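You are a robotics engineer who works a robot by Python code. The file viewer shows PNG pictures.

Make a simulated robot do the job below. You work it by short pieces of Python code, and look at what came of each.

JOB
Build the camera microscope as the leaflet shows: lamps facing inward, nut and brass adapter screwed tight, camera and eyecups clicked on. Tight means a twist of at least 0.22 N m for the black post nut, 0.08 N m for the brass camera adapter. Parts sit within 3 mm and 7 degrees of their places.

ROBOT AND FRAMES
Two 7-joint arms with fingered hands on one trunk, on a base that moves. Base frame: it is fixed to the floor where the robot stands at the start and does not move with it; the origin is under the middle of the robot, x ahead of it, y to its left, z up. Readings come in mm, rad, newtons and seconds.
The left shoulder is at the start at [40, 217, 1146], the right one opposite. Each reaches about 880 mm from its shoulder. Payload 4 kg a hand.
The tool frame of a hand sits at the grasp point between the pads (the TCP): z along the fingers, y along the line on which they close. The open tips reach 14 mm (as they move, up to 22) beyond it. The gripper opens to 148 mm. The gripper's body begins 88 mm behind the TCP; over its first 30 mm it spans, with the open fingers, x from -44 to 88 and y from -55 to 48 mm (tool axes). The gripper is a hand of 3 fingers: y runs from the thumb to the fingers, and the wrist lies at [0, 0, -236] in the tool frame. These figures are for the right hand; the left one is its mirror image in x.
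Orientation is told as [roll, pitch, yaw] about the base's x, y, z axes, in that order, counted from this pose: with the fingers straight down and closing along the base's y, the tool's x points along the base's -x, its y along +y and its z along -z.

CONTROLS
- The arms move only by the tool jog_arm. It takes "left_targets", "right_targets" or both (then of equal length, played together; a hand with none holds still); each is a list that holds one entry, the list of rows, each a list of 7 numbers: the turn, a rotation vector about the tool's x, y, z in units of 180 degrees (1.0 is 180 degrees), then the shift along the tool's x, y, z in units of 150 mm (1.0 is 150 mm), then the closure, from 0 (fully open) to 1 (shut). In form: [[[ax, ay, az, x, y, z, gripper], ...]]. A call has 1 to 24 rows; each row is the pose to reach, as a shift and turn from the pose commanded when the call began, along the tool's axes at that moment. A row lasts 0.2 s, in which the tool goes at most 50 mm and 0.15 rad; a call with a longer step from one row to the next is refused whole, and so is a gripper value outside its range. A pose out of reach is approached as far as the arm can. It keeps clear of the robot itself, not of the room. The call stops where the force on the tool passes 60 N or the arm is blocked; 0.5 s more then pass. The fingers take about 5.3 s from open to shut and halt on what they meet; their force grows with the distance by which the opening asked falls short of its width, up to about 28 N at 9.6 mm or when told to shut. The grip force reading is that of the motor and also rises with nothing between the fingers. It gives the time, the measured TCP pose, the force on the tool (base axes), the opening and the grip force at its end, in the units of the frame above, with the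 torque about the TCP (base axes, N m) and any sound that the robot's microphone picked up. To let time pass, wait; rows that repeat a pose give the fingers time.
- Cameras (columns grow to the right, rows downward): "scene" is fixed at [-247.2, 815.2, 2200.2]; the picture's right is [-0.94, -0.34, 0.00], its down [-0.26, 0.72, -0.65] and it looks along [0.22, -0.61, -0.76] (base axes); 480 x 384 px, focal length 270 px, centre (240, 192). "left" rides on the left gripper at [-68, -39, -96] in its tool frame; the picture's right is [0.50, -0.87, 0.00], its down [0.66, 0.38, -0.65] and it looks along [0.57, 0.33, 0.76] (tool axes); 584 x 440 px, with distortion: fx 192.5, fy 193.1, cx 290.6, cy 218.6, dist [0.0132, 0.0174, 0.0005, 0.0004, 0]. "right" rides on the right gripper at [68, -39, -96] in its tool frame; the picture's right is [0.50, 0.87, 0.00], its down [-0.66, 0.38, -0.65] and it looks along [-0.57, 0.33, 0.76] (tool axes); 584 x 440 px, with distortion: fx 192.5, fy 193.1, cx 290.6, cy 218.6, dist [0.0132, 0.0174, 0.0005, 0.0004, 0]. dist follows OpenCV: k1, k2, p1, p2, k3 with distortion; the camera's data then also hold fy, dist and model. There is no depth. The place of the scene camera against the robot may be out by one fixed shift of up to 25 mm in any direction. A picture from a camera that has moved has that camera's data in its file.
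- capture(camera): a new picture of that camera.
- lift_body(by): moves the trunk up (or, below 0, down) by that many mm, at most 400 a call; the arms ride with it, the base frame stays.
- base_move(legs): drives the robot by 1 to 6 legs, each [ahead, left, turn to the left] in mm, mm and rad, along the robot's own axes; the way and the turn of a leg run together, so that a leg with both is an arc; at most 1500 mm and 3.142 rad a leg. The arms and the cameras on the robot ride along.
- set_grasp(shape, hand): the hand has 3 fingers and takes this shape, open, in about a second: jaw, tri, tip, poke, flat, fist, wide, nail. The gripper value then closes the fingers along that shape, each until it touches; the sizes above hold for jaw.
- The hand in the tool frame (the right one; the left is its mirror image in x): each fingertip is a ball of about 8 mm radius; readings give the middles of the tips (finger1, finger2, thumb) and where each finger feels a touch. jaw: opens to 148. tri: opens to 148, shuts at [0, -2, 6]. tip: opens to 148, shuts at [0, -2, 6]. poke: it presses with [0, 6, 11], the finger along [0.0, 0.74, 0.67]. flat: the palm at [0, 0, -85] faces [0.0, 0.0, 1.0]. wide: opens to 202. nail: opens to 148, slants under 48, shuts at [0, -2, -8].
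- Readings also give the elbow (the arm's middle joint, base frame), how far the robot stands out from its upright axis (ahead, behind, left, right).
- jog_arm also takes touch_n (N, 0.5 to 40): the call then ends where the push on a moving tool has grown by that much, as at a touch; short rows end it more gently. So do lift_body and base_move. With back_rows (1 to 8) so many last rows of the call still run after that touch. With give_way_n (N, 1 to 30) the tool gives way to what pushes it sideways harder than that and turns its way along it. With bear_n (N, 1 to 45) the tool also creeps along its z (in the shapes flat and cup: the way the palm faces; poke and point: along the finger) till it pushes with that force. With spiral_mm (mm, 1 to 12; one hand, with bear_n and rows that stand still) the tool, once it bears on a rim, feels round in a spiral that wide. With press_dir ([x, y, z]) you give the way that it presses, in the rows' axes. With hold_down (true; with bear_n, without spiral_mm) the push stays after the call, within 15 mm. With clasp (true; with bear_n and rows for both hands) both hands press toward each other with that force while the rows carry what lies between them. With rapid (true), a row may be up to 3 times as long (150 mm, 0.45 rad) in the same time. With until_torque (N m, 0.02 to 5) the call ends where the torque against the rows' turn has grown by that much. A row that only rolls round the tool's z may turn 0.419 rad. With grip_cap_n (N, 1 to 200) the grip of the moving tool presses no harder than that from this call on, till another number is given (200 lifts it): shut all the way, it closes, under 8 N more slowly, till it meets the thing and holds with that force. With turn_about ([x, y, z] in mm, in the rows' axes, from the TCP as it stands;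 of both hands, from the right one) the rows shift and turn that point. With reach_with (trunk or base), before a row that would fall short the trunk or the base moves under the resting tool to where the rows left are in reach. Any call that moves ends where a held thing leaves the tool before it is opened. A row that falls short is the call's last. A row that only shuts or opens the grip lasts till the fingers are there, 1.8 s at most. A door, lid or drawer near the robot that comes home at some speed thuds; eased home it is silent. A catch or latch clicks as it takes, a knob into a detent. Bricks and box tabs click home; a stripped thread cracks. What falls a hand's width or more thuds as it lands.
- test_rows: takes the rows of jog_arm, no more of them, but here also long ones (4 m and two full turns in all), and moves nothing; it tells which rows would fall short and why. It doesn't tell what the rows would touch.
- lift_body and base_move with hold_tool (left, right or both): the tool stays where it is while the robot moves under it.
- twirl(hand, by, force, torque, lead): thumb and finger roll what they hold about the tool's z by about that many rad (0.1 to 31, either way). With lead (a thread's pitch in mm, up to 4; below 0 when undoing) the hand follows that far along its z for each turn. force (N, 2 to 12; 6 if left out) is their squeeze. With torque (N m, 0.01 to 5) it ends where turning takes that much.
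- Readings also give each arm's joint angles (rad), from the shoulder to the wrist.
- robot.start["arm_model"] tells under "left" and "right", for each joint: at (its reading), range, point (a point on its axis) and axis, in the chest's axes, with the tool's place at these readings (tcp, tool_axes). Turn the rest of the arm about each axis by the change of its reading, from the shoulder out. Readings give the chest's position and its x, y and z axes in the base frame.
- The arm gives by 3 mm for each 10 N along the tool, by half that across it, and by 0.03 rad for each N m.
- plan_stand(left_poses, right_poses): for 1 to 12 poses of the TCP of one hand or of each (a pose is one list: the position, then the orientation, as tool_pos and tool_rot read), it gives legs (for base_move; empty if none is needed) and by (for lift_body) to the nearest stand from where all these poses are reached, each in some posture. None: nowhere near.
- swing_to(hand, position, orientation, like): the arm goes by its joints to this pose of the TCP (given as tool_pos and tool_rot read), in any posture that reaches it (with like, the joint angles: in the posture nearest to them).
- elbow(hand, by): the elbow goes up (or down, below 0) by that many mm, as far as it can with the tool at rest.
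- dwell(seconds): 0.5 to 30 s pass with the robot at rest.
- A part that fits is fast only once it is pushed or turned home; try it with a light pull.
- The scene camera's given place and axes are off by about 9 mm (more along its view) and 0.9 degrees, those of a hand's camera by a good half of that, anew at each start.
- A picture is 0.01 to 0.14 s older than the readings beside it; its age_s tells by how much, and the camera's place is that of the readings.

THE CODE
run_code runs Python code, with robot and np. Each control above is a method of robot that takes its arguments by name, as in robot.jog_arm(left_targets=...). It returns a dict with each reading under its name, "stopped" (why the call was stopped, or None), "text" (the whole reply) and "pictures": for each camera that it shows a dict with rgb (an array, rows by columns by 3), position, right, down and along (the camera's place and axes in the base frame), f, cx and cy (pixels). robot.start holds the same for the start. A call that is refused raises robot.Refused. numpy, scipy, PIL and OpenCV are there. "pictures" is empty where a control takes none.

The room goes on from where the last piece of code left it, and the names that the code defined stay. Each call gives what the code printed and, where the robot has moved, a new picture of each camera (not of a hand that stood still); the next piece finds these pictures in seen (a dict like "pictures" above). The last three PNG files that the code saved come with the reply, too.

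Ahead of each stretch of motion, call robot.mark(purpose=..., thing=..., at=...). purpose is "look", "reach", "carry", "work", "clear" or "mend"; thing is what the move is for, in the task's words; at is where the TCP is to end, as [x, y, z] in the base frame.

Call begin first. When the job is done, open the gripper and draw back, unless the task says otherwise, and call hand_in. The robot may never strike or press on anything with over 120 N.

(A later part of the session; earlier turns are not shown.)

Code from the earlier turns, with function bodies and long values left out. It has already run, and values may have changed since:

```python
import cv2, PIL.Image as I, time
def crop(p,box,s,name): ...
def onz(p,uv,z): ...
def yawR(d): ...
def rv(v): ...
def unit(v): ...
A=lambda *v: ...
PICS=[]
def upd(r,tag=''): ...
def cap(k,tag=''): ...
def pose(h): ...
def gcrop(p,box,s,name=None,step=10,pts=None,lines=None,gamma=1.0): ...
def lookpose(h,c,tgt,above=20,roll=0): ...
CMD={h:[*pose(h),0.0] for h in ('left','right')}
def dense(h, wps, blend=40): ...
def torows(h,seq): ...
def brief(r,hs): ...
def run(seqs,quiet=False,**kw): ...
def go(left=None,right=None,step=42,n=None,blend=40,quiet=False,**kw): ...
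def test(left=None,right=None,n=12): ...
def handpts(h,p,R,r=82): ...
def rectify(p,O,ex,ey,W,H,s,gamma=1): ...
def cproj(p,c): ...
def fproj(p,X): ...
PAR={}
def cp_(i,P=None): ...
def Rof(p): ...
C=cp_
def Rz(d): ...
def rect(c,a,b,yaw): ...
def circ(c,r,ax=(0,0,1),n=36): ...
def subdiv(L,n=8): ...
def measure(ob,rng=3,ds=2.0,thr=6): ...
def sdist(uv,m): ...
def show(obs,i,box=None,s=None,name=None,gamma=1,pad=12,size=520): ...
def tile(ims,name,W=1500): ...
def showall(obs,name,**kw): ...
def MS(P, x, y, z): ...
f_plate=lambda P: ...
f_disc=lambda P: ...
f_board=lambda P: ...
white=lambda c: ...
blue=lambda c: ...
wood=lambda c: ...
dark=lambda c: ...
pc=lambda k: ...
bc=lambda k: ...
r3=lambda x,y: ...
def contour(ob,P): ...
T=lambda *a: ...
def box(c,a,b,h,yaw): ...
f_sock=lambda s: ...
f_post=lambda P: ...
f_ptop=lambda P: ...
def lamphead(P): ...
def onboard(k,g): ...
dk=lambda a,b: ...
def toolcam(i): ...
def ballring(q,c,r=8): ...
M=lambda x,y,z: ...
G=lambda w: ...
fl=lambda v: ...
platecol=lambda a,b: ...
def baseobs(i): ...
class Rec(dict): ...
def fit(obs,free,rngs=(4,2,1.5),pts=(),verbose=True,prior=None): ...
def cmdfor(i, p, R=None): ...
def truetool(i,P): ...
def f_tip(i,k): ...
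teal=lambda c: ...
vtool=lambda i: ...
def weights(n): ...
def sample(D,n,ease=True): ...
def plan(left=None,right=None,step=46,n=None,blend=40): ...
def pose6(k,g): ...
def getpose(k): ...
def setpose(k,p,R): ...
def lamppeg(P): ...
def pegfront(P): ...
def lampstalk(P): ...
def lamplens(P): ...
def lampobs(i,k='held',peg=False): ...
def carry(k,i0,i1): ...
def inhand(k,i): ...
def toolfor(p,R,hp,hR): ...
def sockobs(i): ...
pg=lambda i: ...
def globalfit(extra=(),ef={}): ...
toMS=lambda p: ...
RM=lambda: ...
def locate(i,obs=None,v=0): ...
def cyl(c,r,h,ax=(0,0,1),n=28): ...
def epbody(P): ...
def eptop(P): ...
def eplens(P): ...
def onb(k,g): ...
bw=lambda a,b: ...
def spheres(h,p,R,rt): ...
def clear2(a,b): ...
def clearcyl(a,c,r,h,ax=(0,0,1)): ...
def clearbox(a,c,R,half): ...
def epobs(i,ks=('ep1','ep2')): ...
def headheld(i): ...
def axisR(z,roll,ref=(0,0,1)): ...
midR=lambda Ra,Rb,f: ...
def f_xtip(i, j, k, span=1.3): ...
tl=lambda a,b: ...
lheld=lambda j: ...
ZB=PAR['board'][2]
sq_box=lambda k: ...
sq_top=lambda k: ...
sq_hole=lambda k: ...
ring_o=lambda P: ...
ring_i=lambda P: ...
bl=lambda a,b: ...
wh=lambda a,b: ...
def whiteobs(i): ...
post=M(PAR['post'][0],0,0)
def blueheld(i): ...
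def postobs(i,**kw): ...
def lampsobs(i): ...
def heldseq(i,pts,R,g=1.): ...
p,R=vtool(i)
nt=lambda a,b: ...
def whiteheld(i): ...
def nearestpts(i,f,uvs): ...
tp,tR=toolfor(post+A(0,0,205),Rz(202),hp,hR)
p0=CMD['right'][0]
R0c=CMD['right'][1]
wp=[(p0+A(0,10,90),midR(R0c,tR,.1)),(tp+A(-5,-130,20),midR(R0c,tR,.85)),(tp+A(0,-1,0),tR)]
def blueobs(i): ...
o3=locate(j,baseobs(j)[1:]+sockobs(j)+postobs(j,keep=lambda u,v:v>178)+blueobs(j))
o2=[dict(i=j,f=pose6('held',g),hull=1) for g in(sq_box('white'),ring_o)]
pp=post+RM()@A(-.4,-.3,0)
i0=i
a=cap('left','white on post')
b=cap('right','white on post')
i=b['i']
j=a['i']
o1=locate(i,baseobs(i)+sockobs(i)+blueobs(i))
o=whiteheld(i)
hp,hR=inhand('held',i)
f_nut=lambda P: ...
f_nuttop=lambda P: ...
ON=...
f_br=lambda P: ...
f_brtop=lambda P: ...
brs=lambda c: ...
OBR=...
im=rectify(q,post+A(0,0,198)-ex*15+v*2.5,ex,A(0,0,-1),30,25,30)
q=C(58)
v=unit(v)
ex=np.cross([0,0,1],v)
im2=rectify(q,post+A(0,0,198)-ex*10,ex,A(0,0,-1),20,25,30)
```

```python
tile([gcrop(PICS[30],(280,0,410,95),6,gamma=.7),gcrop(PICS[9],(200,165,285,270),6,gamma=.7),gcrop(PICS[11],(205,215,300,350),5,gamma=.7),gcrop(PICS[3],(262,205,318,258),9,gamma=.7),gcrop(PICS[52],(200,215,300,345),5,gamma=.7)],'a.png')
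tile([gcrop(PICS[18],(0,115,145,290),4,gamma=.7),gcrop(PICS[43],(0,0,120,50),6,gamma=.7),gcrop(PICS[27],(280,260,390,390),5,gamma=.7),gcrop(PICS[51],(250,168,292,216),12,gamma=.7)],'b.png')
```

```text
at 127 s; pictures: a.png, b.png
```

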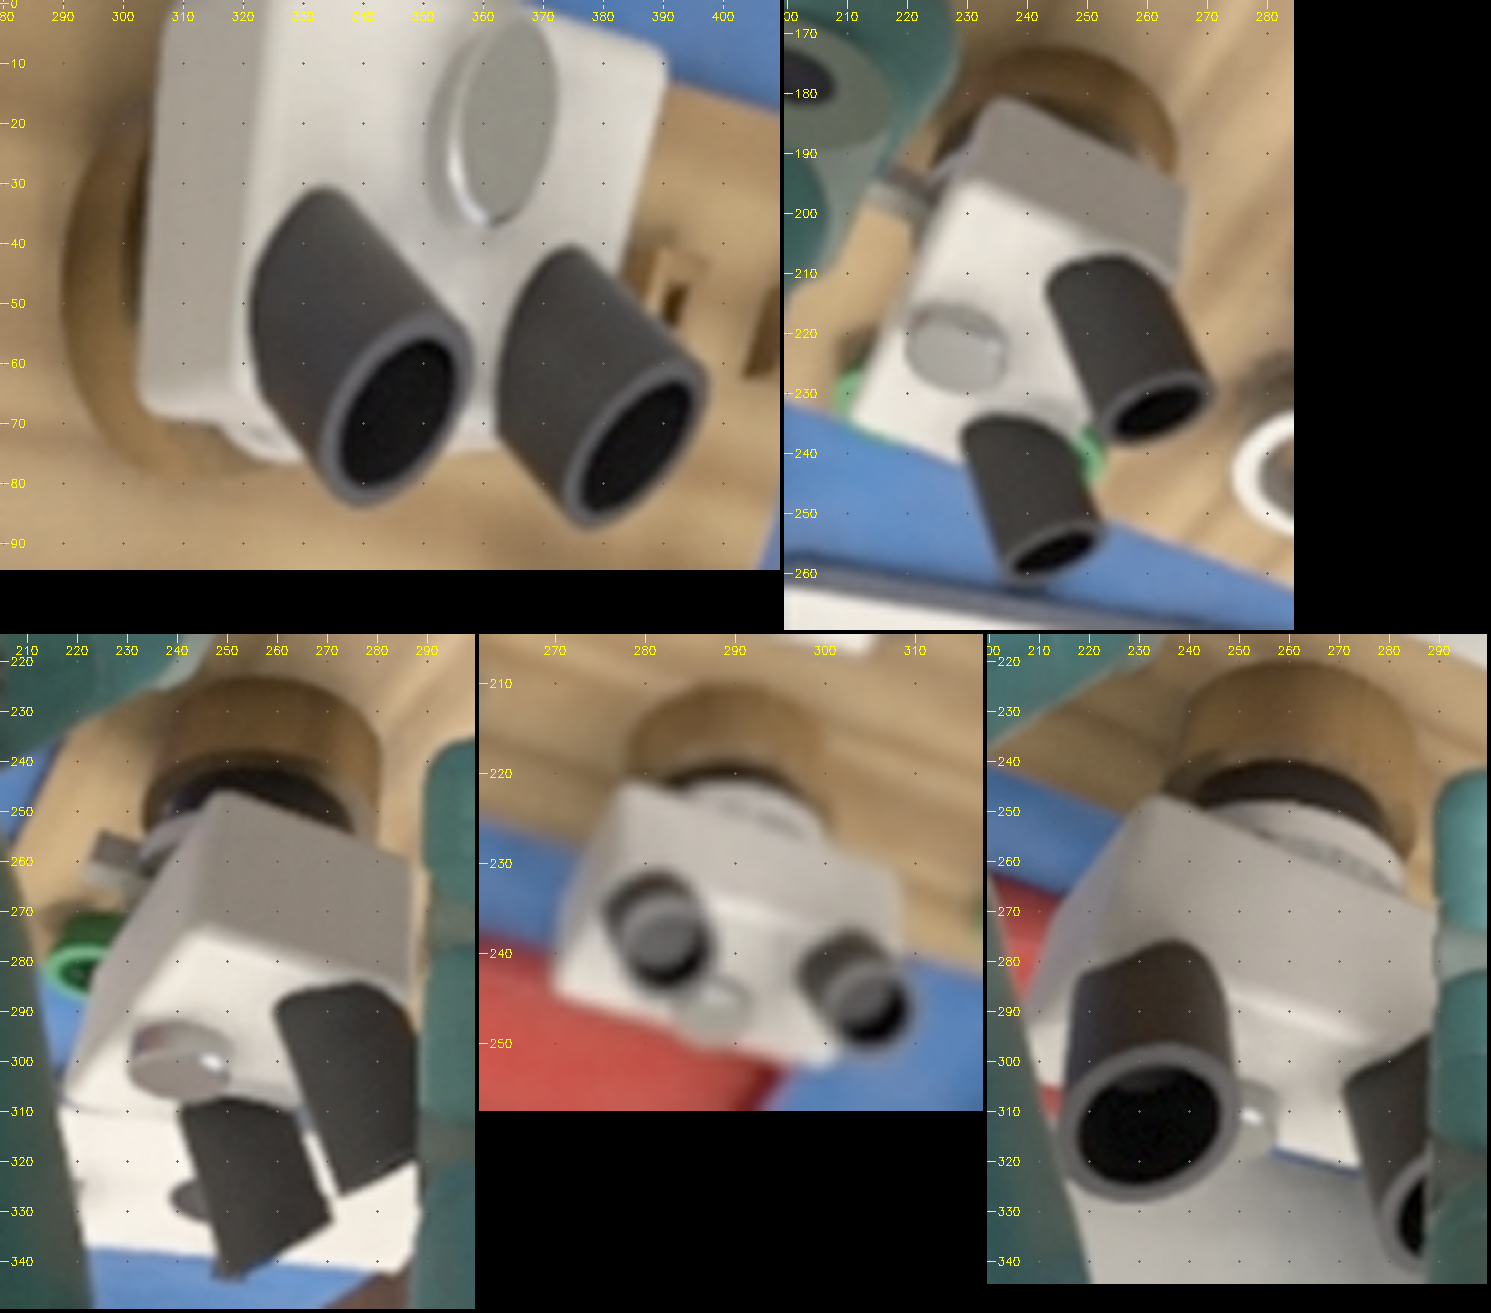

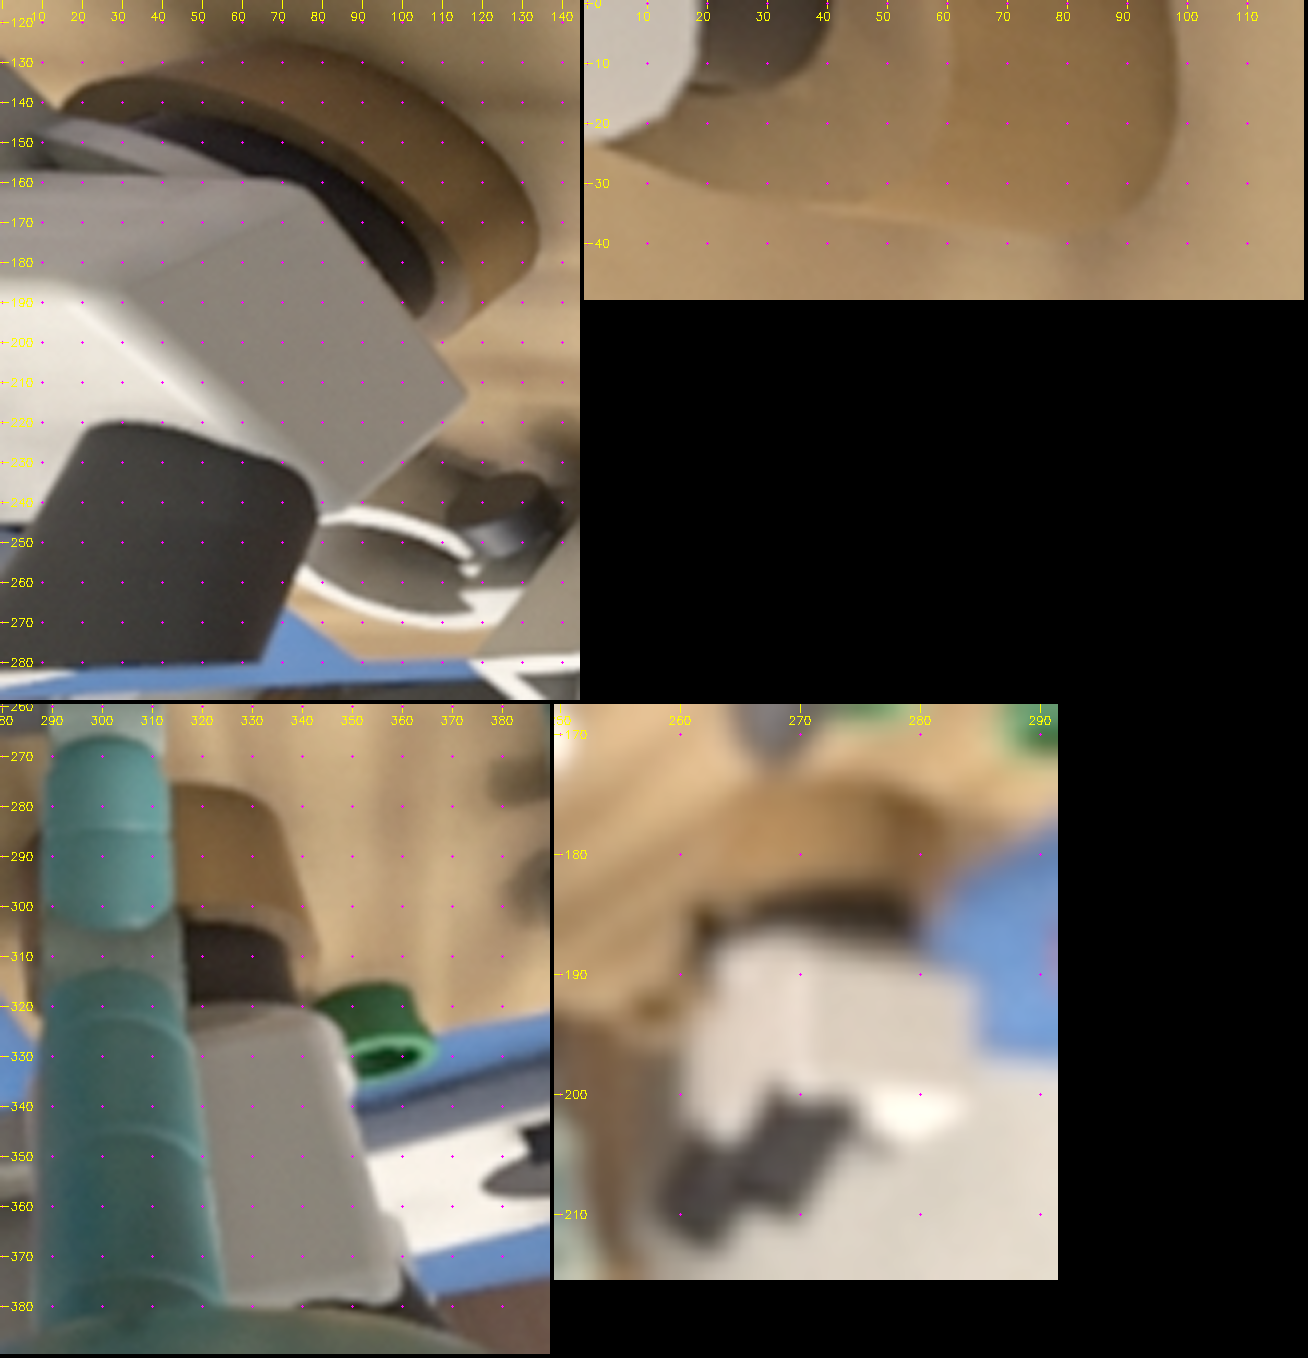

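```python
PAR['head']=A(718,47,8); PAR['hbody']=A(-32,32,50,56,98); PAR['tube']=A(-36,31,128,30,16,12); PAR['port']=A(9,12.5,104); PAR['barrel']=A(27.5,33,44,52,34,25); PAR['tab']=A(47,5,44,52)
def hbody(P):
    x0,x1,y,z0,z1=P['hbody']; c=1.6; out=[]
    for a,b_,d in ((0,c,c),(c,0,c),(c,c,0)): out.append(box(((x0+x1)/2,0,z0+d),x1-x0-2*a,2*y-2*b_,z1-z0-2*d,0))
    return np.vstack(out)
def tubeax(P): t=np.radians(P['tube'][3]); return A(-np.sin(t),0,np.cos(t))
def tubec(P,s): return A(P['tube'][0],s*P['tube'][1],P['tube'][2])
htube=lambda s:(lambda P:cyl(tubec(P,s),P['tube'][4],-26,tubeax(P))); hbore=lambda s:(lambda P:circ(tubec(P,s),P['tube'][5],tubeax(P)))
hport=lambda P:circ((P['port'][0],0,P['port'][2]),P['port'][1])
hbarrel=lambda P:cyl((0,0,P['barrel'][5]),P['barrel'][0],P['barrel'][2]-P['barrel'][5]); hcollar=lambda P:cyl((0,0,P['barrel'][2]),P['barrel'][1],P['barrel'][3]-P['barrel'][2]); hstand=lambda P:cyl((0,0,0),P['barrel'][4],P['barrel'][5])
htab=lambda P:box(((P['tab'][0]+30)/2,0,P['tab'][2]),P['tab'][0]-30,2*P['tab'][1],P['tab'][3]-P['tab'][2],0)
grey=lambda c:c.min()>85 and c[0]-c[2]<28 and c[2]-c[0]<8 and not teal(c)
def headobs(i,w,parts='btpkc'):
    o=[]
    if 'b' in parts: o.append(dict(i=i,f=w(hbody),hull=1,col=lambda a,b:grey(a) and not grey(b) and not teal(b)))
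    if 't' in parts:
        for s in (1,-1): o+=[dict(i=i,f=w(htube(s)),hull=1,col=lambda a,b:a.max()<85 and b.sum()>a.sum()+120 and not teal(b) and not teal(a)),dict(i=i,f=w(hbore(s)),col=lambda a,b:a.max()<22 and b.sum()>a.sum()+40 and b.max()<100,thr=4,ds=1.5)]
    if 'p' in parts: o.append(dict(i=i,f=w(hport),col=lambda a,b:grey(a) and grey(b),thr=5,ds=1.5,w=.6))
    if 'k' in parts: o.append(dict(i=i,f=w(hbarrel),hull=1,col=lambda a,b:a.max()<55 and b[0]>b[2]+18,thr=4))
    if 'c' in parts: o.append(dict(i=i,f=w(hcollar),hull=1,col=lambda a,b:a.max()<55 and grey(b)))
    if 's' in parts: o.append(dict(i=i,f=w(hstand),hull=1,col=lambda a,b:a[0]>a[2]+18 and wood(b),thr=3,w=.5))
    if 'T' in parts: o.append(dict(i=i,f=w(htab),hull=1,col=lambda a,b:a[0]-a[2]<30 and wood(b),ds=1))
    return o
wb=lambda g:onboard('head',g)
OH=headobs(3,wb,'btkc')+headobs(9,wb,'btpsT')+headobs(11,wb,'btpksT')+headobs(17,wb,'btpksT')+headobs(30,wb,'btps')+headobs(52,wb,'btkcs')+headobs(18,wb,'btks')+headobs(27,wb,'bks')
hp_=lambda g:(lambda P:wb(lambda P:g(P)[None])(P)[0])
pts=[(30,hp_(lambda P:tubec(P,1)),(345.5,68)),(30,hp_(lambda P:tubec(P,-1)),(385.5,73.5)),(9,hp_(lambda P:tubec(P,-1)),(261.5,232.5)),(9,hp_(lambda P:tubec(P,1)),(244,256.5)),(52,hp_(lambda P:tubec(P,-1)),(232,312.5)),(30,hp_(lambda P:hport(P)[:-1].mean(0)),(364,19)),(9,hp_(lambda P:hport(P)[:-1].mean(0)),(228,223.5))]
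HF={'head':[6,6,5],'hbody':[5,5,5,6,5],'tube':[5,3,5,8,2,2],'port':[5,2,4],'barrel':[1,3,6,0,3,6],'tab':[6,2,6,6]}
fit([],HF,rngs=(1,),pts=pts,verbose=0)
fit(OH,HF,rngs=(6,4,3,2,1.5),pts=pts,verbose=2)
showall(OH,'a.png',gamma=.7,size=480,pad=5)
```

```text
head [719.7  47.    6.6] sd [0.1 0.  0.1]
hbody [-33.8  22.9  46.8  59.   99.2] sd [0.1 0.1 0.1 0.1 0.1]
tube [-38.3  31.2 128.3  30.2  14.7  11.4] sd [0.1 0.  0.  0.2 0.  0. ]
port [  5.8  12.7 106.5] sd [0.2 0.1 0.1]
barrel [31.3 30.9 42.7 52.  39.5 29.1] sd [0.1 0.5 0.5 0.1 0.2]
tab [40.6  4.6 61.8 50.9] sd [0.2 0.7 0.6 0.6]
pts [(30, [0.2, 1.0]), (30, [-0.1, 1.1]), (9, [0.4, 0.5]), (9, [0.6, 0.2]), (52, [0.5, 0.1]), (30, [-0.3, 1.4]), (9, [0.0, 0.7])]
at 127 s; pictures: a.png
```

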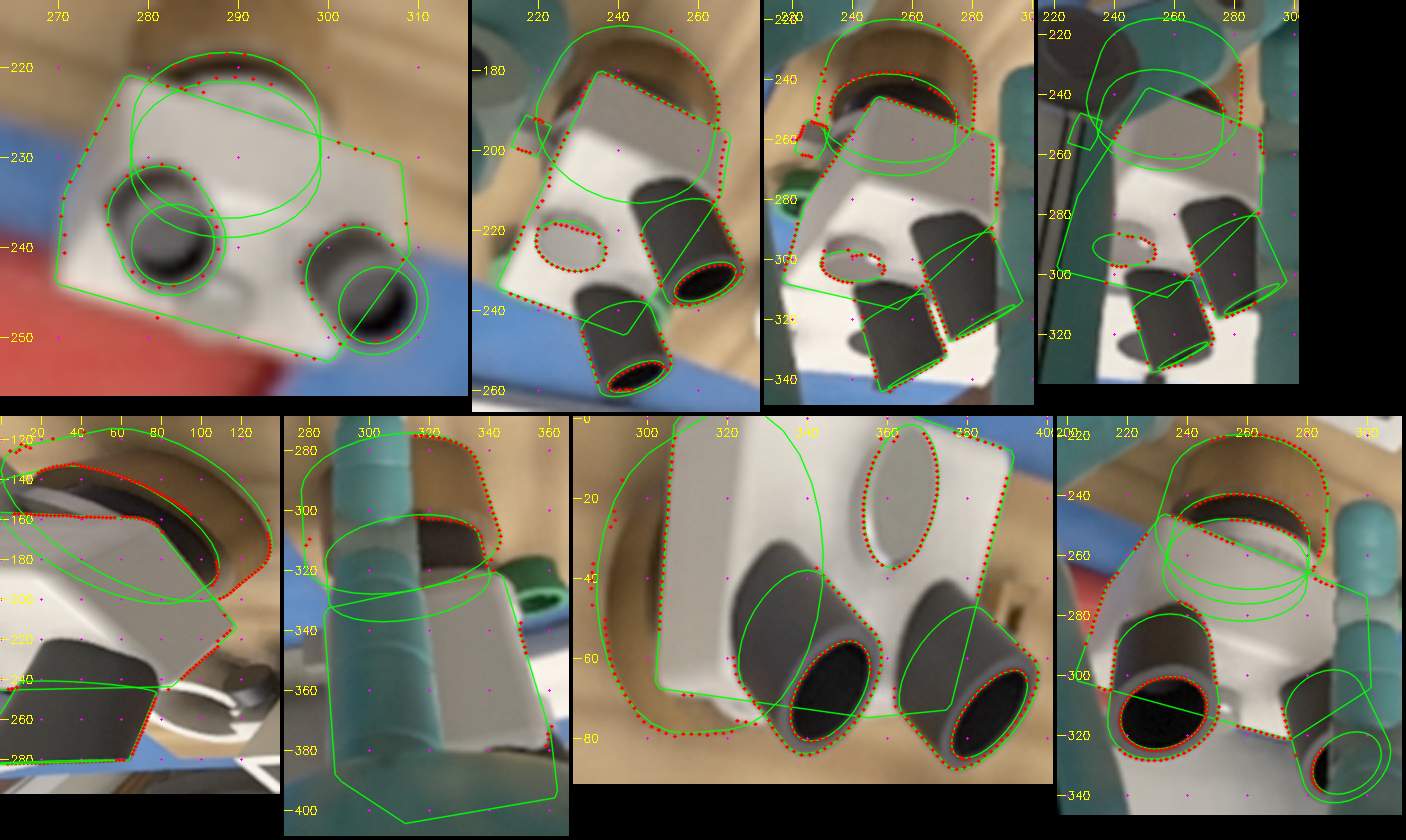

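```python
def headclear(a,hp0,hR0):
    x0,x1,y,z0,z1=PAR['hbody']; out=[clearbox(a,hp0+hR0@A((x0+x1)/2,0,(z0+z1)/2),hR0,((x1-x0)/2,y,(z1-z0)/2))]
    for s in (1,-1): out.append(clearcyl(a,hp0+hR0@tubec(PAR,s),15,40,-hR0@tubeax(PAR)))
    return out
n_=PAR['nut']; gR=yawR(127); gp=A(n_[0],n_[1],ZB+10.3+5.3); H0=(A(*PAR['head'][:2],ZB),Rz(PAR['head'][2]))
s_=spheres('right',gp,gR,33); print(headclear(s_,*H0),clearcyl(s_,H0[0]+A(4,0,0),38,30),clearbox(s_,A(748.7,-110.9,ZB+7),Rz(6.7),(11,11,7)),clearcyl(s_,(*PAR['ep2'],ZB),16,58))
c=CMD['right']; robot.mark(purpose='clear',thing='white holder',at=fl(c[0]+A(0,0,60)))
r=go(right=[(None,None,G(64))],n=1,quiet=True)
robot.mark(purpose='reach',thing='black post nut',at=fl(gp))
r=go(right=[(c[0]+A(0,0,70),),(gp+A(0,0,200),gR,G(51)),(gp+A(0,-2.5,30),gR)],blend=25)
a=cap('left','white seated'); b=cap('right','above nut'); i=b['i']; j=a['i']
nutobs=lambda i:[dict(i=i,f=f_nut,hull=1,col=lambda a,b:a.max()<115 and abs(a[0]-a[2])<22 and b[0]>b[2]+18 and not teal(a),ds=1.5)]
o1=locate(i,[baseobs(i)[2]]+nutobs(i)+epobs(i))
tile([show(o1+headobs(i,wb,'btpkcsT'),i,(60,100,440,340),3)],'a.png')
```

```text
[(14.0, 'body'), (75.2, 'body'), (16.5, 'body')] (42.6, 'th6') (-3.6, 'f12') (48.4, 'f210')
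t 133.7 stopped: None
right [735.2, -59.7, 835.1] [  0.1  -0.2 126.9] F [-0.3, -0.5, -0.5] T [0.02, 0.01, 0.01] w 51.4 gf 0.0 [[29.1, 16.8, 6.0], [-29.0, 15.7, 6.0], [-0.1, -33.5, 6.4]]
   right joints allow a turn about the tool's z of : [3.491, -2.443]
pic 59 left white seated
pic 60 right above nut
pic 60 [-1.   0.6 -0.6  1.9 -1.2 -0.7] tool [735.7 -58.4 835.1] [  0.1  -0.1 126.9]
at 134 s; pictures: scene, right, a.png
```

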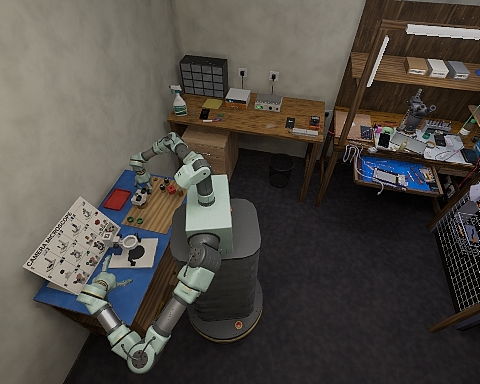

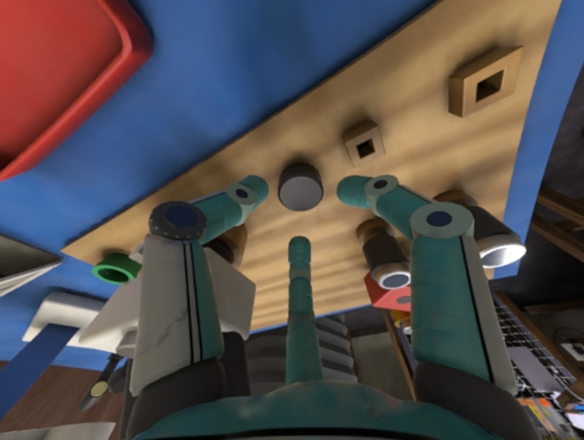

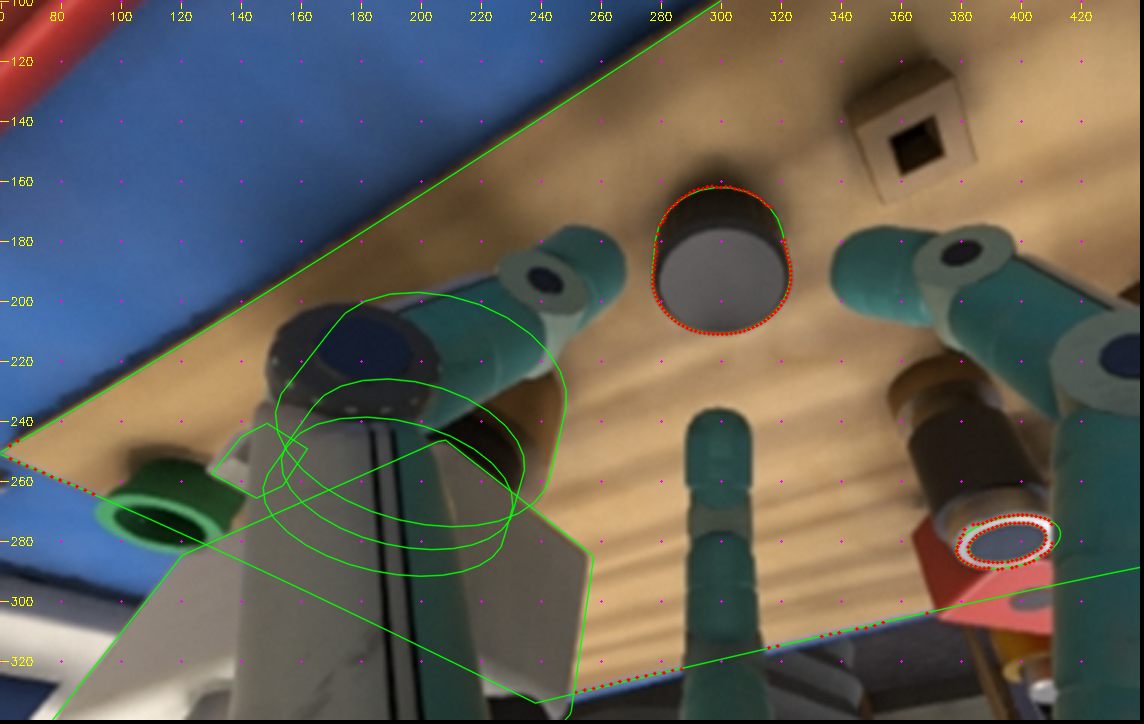

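```python
print([onz(C(i),u,ZB+13).round(1) for u in [(345,141),(376,126.5),(385,153),(355,167)]])
for yaw in (97,102,107,112,150,160,165):
    s_=spheres('right',gp,yawR(yaw),31.5); print(yaw,headclear(s_,*H0),clearbox(s_,A(748.7,-110.9,ZB+7),Rz(6.7),(10.5,10.5,6.5)))
```

```text
[array([759.1, -99.5, 801.8]), array([ 760.3, -119.3,  801.8]), array([ 740.2, -123. ,  801.8]), array([ 737.9, -102.2,  801.8])]
97 [(-2.3, 'f210'), (67.7, 'f211'), (9.1, 'f213')] (10.5, 'f12')
102 [(0.4, 'f210'), (70.3, 'f211'), (11.3, 'f213')] (7.3, 'f12')
107 [(3.4, 'f210'), (73.3, 'f211'), (14.1, 'f213')] (4.3, 'f12')
112 [(7.0, 'f210'), (75.4, 'body'), (15.8, 'body')] (1.6, 'f12')
150 [(6.2, 'th10'), (75.3, 'body'), (16.1, 'body')] (0.5, 'f13')
160 [(-3.8, 'th10'), (75.6, 'body'), (15.7, 'body')] (3.6, 'f13')
165 [(-7.9, 'th10'), (72.4, 'th11'), (16.2, 'body')] (6.2, 'f13')
at 134 s; pictures: none, as the robot has not moved
```

```python
gR=yawR(109); pc_,Rc_=cmdfor(i,gp-gR@A(0,.6,0),gR); c=CMD['right']
r=run({'right':[(c[0]+(pc_-c[0])*f,midR(c[1],Rc_,min(1,f*1.6)),G(46)) for f in (.15,.4,.63,.85,1)]},touch_n=3)
b=cap('right','at nut'); i=b['i']; o1=locate(i,[baseobs(i)[2]]+nutobs(i)+epobs(i)); print(gp)
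if not r['stopped']:
    pc_,Rc_=cmdfor(i,gp-gR@A(0,.6,0),gR); c=CMD['right']
    r=run({'right':[(c[0]*.3+pc_*.7,c[1],1.)]},grip_cap_n=12)
```

```text
t 135.4 stopped: None
right [735.3, -60.5, 805.5] [  0.2   0.1 109.1] F [0.0, -0.4, 0.7] T [0.01, 0.02, 0.03] w 46.7 gf 0.0 [[27.5, 16.8, 5.3], [-26.9, 16.4, 5.5], [0.2, -31.2, 5.4]]
   right joints allow a turn about the tool's z of : [3.142, -2.793]
pic 61 right at nut
pic 61 [-0.6  0.8 -0.1 -0.7 -0.2 -1. ] tool [735.2 -57.6 804.4] [  0.1   0.  109.1]
[734.762 -57.934 804.357]
t 136.7 stopped: None
right [734.2, -60.0, 804.8] [  0.1   0.1 109.2] F [-0.1, 0.4, 0.0] T [-0.01, 0.0, 0.0] w 29.9 gf 11.9 [[20.5, 11.1, 5.9], [-20.8, 10.7, 5.5], [0.1, -22.4, 5.9]]
   right_touch : [[16.2, 9.0, 5.2], [-15.4, 9.2, 4.2], [0.2, -16.8, 4.5]]
   right joints allow a turn about the tool's z of : [3.142, -2.793]
at 137 s; pictures: scene, right
```

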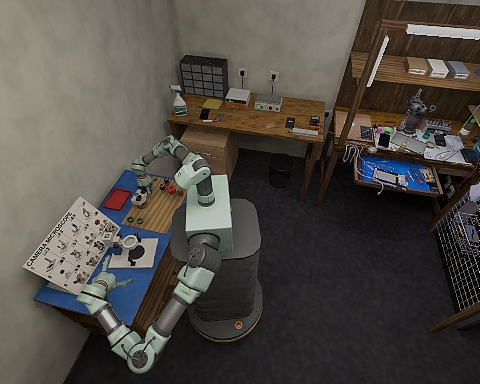

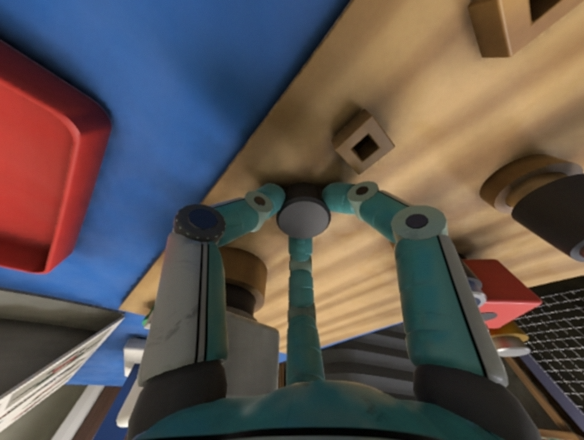

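```python
c=CMD['right']; tp=post+A(0,0,207+15.5)
robot.mark(purpose='carry',thing='black post nut onto the stud',at=fl(post+A(0,0,200)))
r=go(right=[(c[0]+A(0,-3,150),),(A(715,0,1020),yawR(140)),(tp+A(0,-40,22),yawR(275)),(tp+A(0,-1.5,0),yawR(285))],blend=30,n=24)
a=cap('left','nut over stud'); b=cap('right','nut over stud'); i=b['i']; j=a['i']
def Wobs(i): return [dict(i=i,f=pose6('W',g),col=lambda a,b:a.min()>120 and a.sum()>b.sum()+40 and not teal(b) and not teal(a)) for g in (sq_top('white'),sq_hole('white'),ring_o,ring_i)]
o1=locate(i,baseobs(i)+sockobs(i)+blueobs(i)+Wobs(i))
p,R=vtool(i); setpose('held',p+R@A(0,.5,15.5),np.eye(3))
nutm=lambda P:np.vstack([cyl((0,0,1),18,14.5),cyl((0,0,0),16.7,17)]); nuttop=lambda P:circ((0,0,17),16.7)
o=[dict(i=i,f=pose6('held',nutm),hull=1,col=lambda a,b:a.max()<120 and b.sum()>a.sum()+90 and not teal(a) and not teal(b),ds=1.5),dict(i=i,f=pose6('held',nuttop),thr=4,ds=1.5,w=.5)]
fit(o,{'held':[1,1,1,2,2,0]},rngs=(3,2,1.5)); hp,hR=inhand('held',i); print(toMS(getpose('held')[0]))
o3=locate(j,baseobs(j)[1:]+sockobs(j)+blueobs(j)); stud=lambda P:cyl(MS(P,P['post'][0],0,179),3.8,12); o2=[dict(i=j,f=pose6('held',nutm),hull=1),dict(i=j,f=stud,hull=1)]
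tile([show(o+o1+[dict(i=i,f=stud,hull=1)],i,(230,120,370,260),6),show(o2+o3,j,(295,195,355,255),10)],'a.png')
```

```text
Traceback (most recent call last):
  File "code64", line 4, in <module>
    r=go(right=[(c[0]+A(0,-3,150),),(A(715,0,1020),yawR(140)),(tp+A(0,-40,22),yawR(275)),(tp+A(0,-1.5,0),yawR(285))],blend=30,n=24)
  File "code8", line 68, in go
    return run(plan(left,right,step,n,blend),quiet,**kw)
  File "code8", line 53, in run
    r=upd(robot.jog_arm(**{h+'_targets':[torows(h,seqs[h][i:i+24])] for h in hs},**kw))
          ~~~~~~~~~~~~~^^^^^^^^^^^^^^^^^^^^^^^^^^^^^^^^^^^^^^^^^^^^^^^^^^^^^^^^^^^^^^^
Refused: row 4 steps farther than a row can; nothing moved
at 137 s; pictures: scene
```

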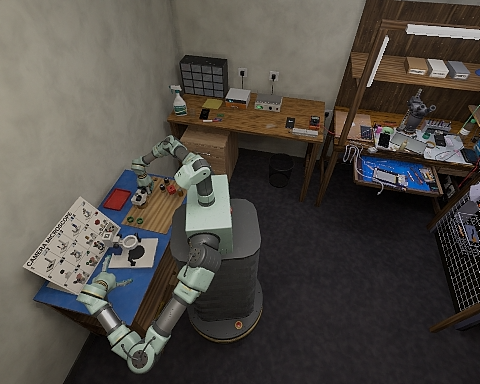

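```python
r=go(right=[(c[0]+A(0,-3,150),),(A(715,0,1020),yawR(140)),(tp+A(0,-40,22),yawR(275)),(tp+A(0,-1.5,0),yawR(285))],blend=30)
a=cap('left','nut over stud'); b=cap('right','nut over stud'); i=b['i']; j=a['i']
def Wobs(i): return [dict(i=i,f=pose6('W',g),col=lambda a,b:a.min()>120 and a.sum()>b.sum()+40 and not teal(b) and not teal(a)) for g in (sq_top('white'),sq_hole('white'),ring_o,ring_i)]
o1=locate(i,baseobs(i)+sockobs(i)+blueobs(i)+Wobs(i))
p,R=vtool(i); setpose('held',p+R@A(0,.5,15.5),np.eye(3))
nutm=lambda P:np.vstack([cyl((0,0,1),18,14.5),cyl((0,0,0),16.7,17)]); nuttop=lambda P:circ((0,0,17),16.7)
o=[dict(i=i,f=pose6('held',nutm),hull=1,col=lambda a,b:a.max()<120 and b.sum()>a.sum()+90 and not teal(a) and not teal(b),ds=1.5),dict(i=i,f=pose6('held',nuttop),thr=4,ds=1.5,w=.5)]
fit(o,{'held':[1,1,1,2,2,0]},rngs=(3,2,1.5)); hp,hR=inhand('held',i); print(toMS(getpose('held')[0]))
o3=locate(j,baseobs(j)[1:]+sockobs(j)+blueobs(j)); stud=lambda P:cyl(MS(P,P['post'][0],0,179),3.8,12); o2=[dict(i=j,f=pose6('held',nutm),hull=1),dict(i=j,f=stud,hull=1)]
tile([show(o+o1+[dict(i=i,f=stud,hull=1)],i,(230,120,370,260),6),show(o2+o3,j,(295,195,355,255),10)],'a.png')
```

```text
t 144.8 stopped: None
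right [636.5, 384.9, 1023.5] [  0.2   0.1 -75.2] F [-0.7, 0.2, 0.1] T [0.02, -0.03, 0.0] w 29.6 gf 12.0 [[20.5, 11.1, 5.9], [-21.2, 12.0, 6.1], [0.1, -22.4, 5.9]]
   right_touch : [[16.1, 8.5, 5.7], [-14.8, 9.1, 4.4], [-0.7, -16.9, 4.5]]
   right joints allow a turn about the tool's z of : [5.934, -0.524]
pic 62 left nut over stud
pic 63 right nut over stud
pic 63 [-1.9  0.6 -1.  -0.3  0.3 -0. ] tool [ 637.6  385.4 1024.8] [  0.2   0.  -75.1]
held [ 637.6  386.7 1011.9   -2.3   -3.     0. ] sd [0.3 0.2 0.3 0.8 0.7]
rms [(63, 61, 0.12), (63, 96, 0.31)]
held world [ 637.566  386.697 1011.923] [-2.266 -3.017  0.06 ] axis [-0.053  0.039  0.998] in tool [ 1.24   0.284 12.877] [ 0.053 -0.037 -0.998]
[ 84.957   0.6   210.988]
pic 62 [ 0.4 -1.1 -0.8 -0.8  2.8 -0.8] tool [ 447.8  562.4 1026.2] [ 24.1  35.3 162.4]
at 145 s; pictures: scene, right, a.png
```

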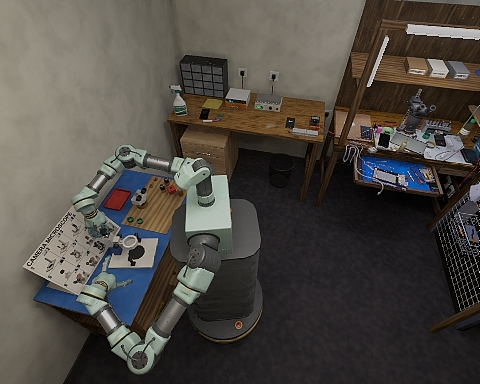

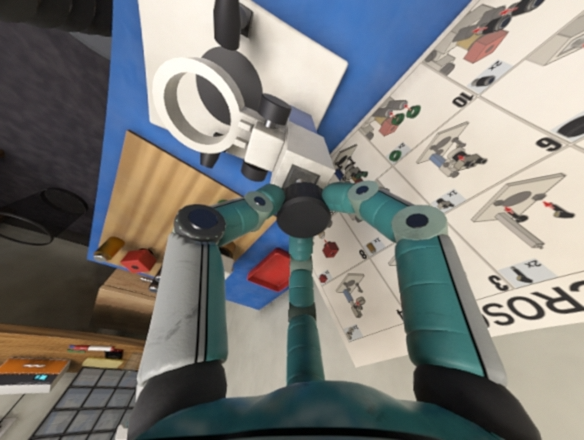

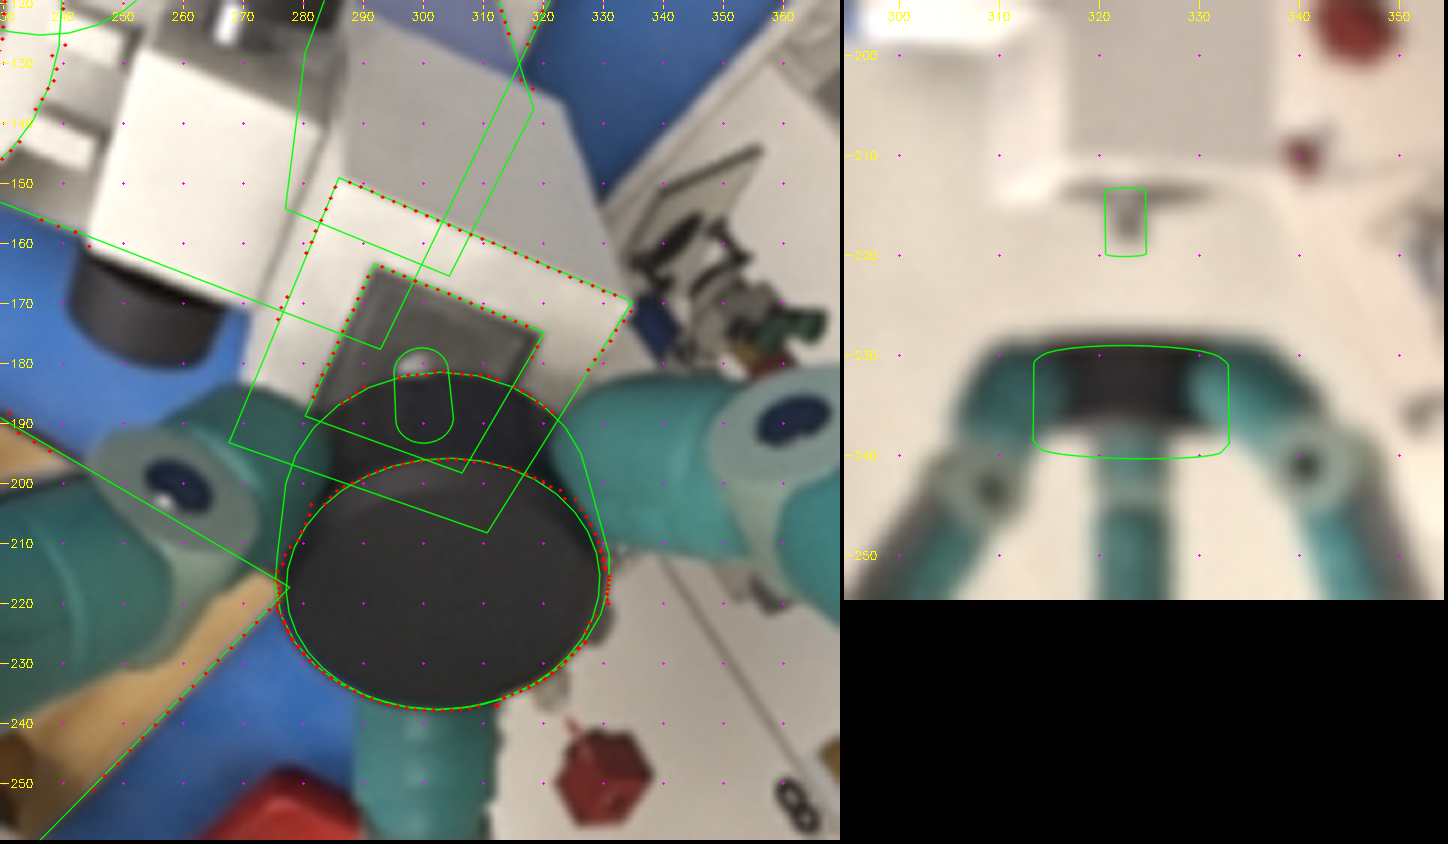

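```python
p,R=vtool(i); d=post-(p+R@A(.3,.6,15.5)); d[2]=0; print(d); c=CMD['right']
r=run({'right':[(c[0]+d-A(0,0,z),c[1],1.) for z in (7,13,16,19,21,23,25,27,29,31)]},touch_n=3)
a=cap('left','nut on stud'); b=cap('right','nut on stud'); i=b['i']; j=a['i']
o1=locate(i,baseobs(i)+sockobs(i)+blueobs(i)+Wobs(i)); p,R=vtool(i); print('nut bottom',toMS(p+R@A(.3,.6,15.5)))
setpose('held',p+R@A(.3,.6,15.5),np.eye(3)); PAR['pic%d'%j]=PAR['pic62'].copy()
nutm=lambda P:np.vstack([cyl((0,0,0),18,14.7),cyl((0,0,0),16.5,16.2)])
tile([show([dict(i=i,f=pose6('held',nutm),hull=1)]+o1,i,(230,120,370,260),6),show([dict(i=j,f=pose6('held',nutm),hull=1),dict(i=j,f=stud,hull=1)],j,(295,190,355,250),10)],'a.png')
```

```text
[-0.664  0.131  0.   ]
t 147.2 stopped: stopped in row 9 (right hand): the force on the tool changed by as much as was asked; the commanded pose now lies on the row's line, as far along as the tool got
right [637.7, 385.3, 999.8] [  0.2   0.1 -75.2] F [-0.3, -0.3, 1.2] T [0.0, -0.01, 0.03] w 30.0 gf 12.0 [[20.0, 12.2, 5.9], [-21.2, 12.0, 6.1], [0.4, -22.6, 5.8]]
   right_touch : [[16.7, 8.7, 4.6], [-14.5, 8.3, 5.0], [-0.1, -16.7, 5.0]]
   right joints allow a turn about the tool's z of : [5.934, -0.524]
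   stopped in row 9 (right hand) : the force on the tool changed by as much as was asked; the commanded pose now lies on the row's line, as far along as the tool got
pic 64 left nut on stud
pic 65 right nut on stud
pic 65 [-1.1  1.  -0.7 -2.1 -0.6 -2. ] tool [636.6 385.7 999.7] [  0.2  -0.1 -75.1]
nut bottom [ 84.428   0.248 183.285]
at 147 s; pictures: scene, right, a.png
```

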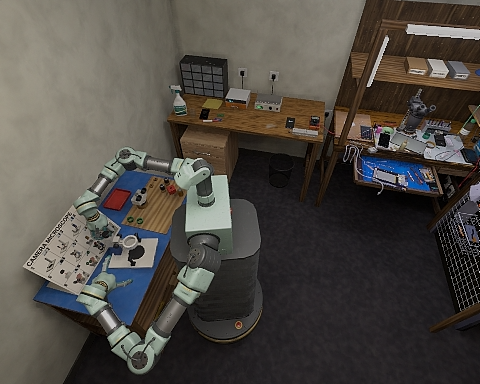

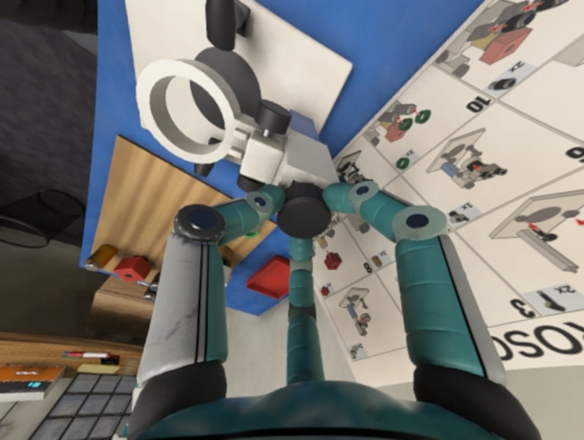

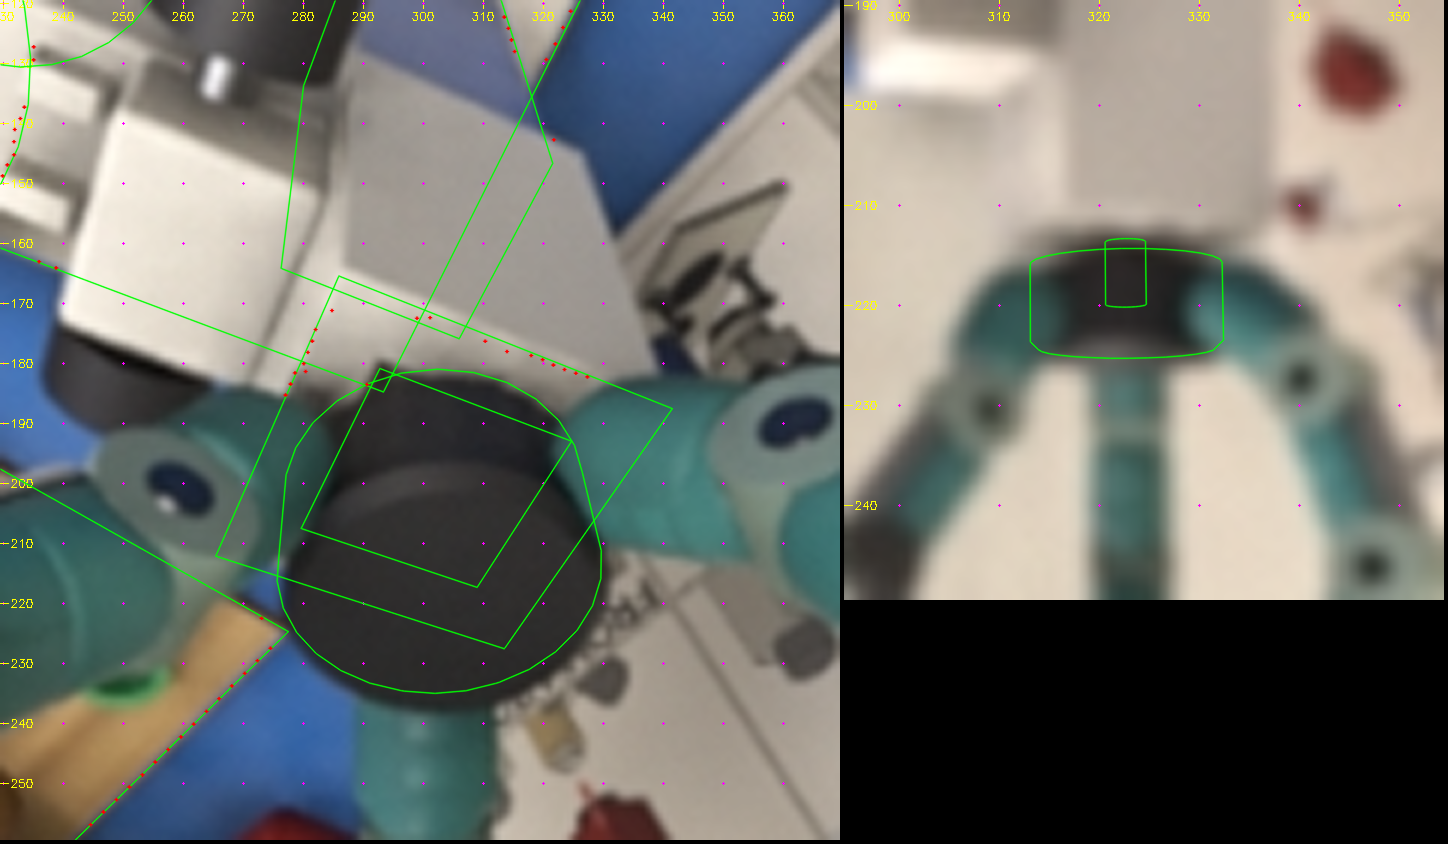

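```python
def roll(ang,g,step=.38,quiet=False,dz=0,**kw):
    n=int(np.ceil(abs(ang)/step)); c=CMD['right']
    r=upd(robot.jog_arm(right_targets=[[[0,0,float(ang*(k+1)/n/np.pi),0,0,float(dz*(k+1)/n/150),float(g)] for k in range(n)]],**kw))
    if r['stopped'] or 'bear_n' in kw: CMD['right']=[*pose('right'),g]
    else: CMD['right']=[c[0]+c[1][:,2]*dz,c[1]@rv([0,0,ang]),g]
    if not quiet: brief(r,['right'])
    return r
robot.mark(purpose='work',thing='screw the black post nut tight',at=fl(post+A(0,0,195.5)))
r=roll(5.7,1.,bear_n=3,until_torque=0.15,grip_cap_n=16)
def nutcheck(tag):
    a=cap('left',tag); b=cap('right',tag); i=b['i']; j=a['i']
    o1=locate(i,baseobs(i)+sockobs(i)+blueobs(i)+Wobs(i)); print('tool in MS',toMS(vtool(i)[0]))
    setpose('N',post+A(0,0,180),np.eye(3)); PAR['pic%d'%j]=PAR['pic62'].copy()
    tile([show([dict(i=i,f=pose6('N',nutm),hull=1)]+o1,i,(230,140,370,260),6,gamma=.7),show([dict(i=j,f=pose6('N',nutm),hull=1)],j,(295,190,355,250),10)],'a.png'); return i
i=nutcheck('nut stroke 1')
```

```text
t 151.5 stopped: None
right [636.0, 384.6, 999.9] [ -0.1  -0.2 -41.8] F [1.3, 2.1, 1.6] T [0.04, -0.01, 0.02] w 30.2 gf 15.5 [[19.8, 11.6, 4.9], [-20.0, 11.7, 5.8], [-0.6, -21.8, 5.3]]
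   right_touch : [[16.4, 9.1, 4.8], [-15.3, 9.1, 5.1], [0.4, -16.7, 4.1]]
   right joints allow a turn about the tool's z of : [0.175, -6.283]
pic 66 left nut stroke 1
pic 67 right nut stroke 1
pic 67 [-2.1 -0.3 -0.9 -2.9  4.1 -0.2] tool [636.8 384.4 998.9] [  0.4  -0.2 -41.7]
tool in MS [ 83.364  -1.241 197.938]
at 152 s; pictures: scene, right, a.png
```

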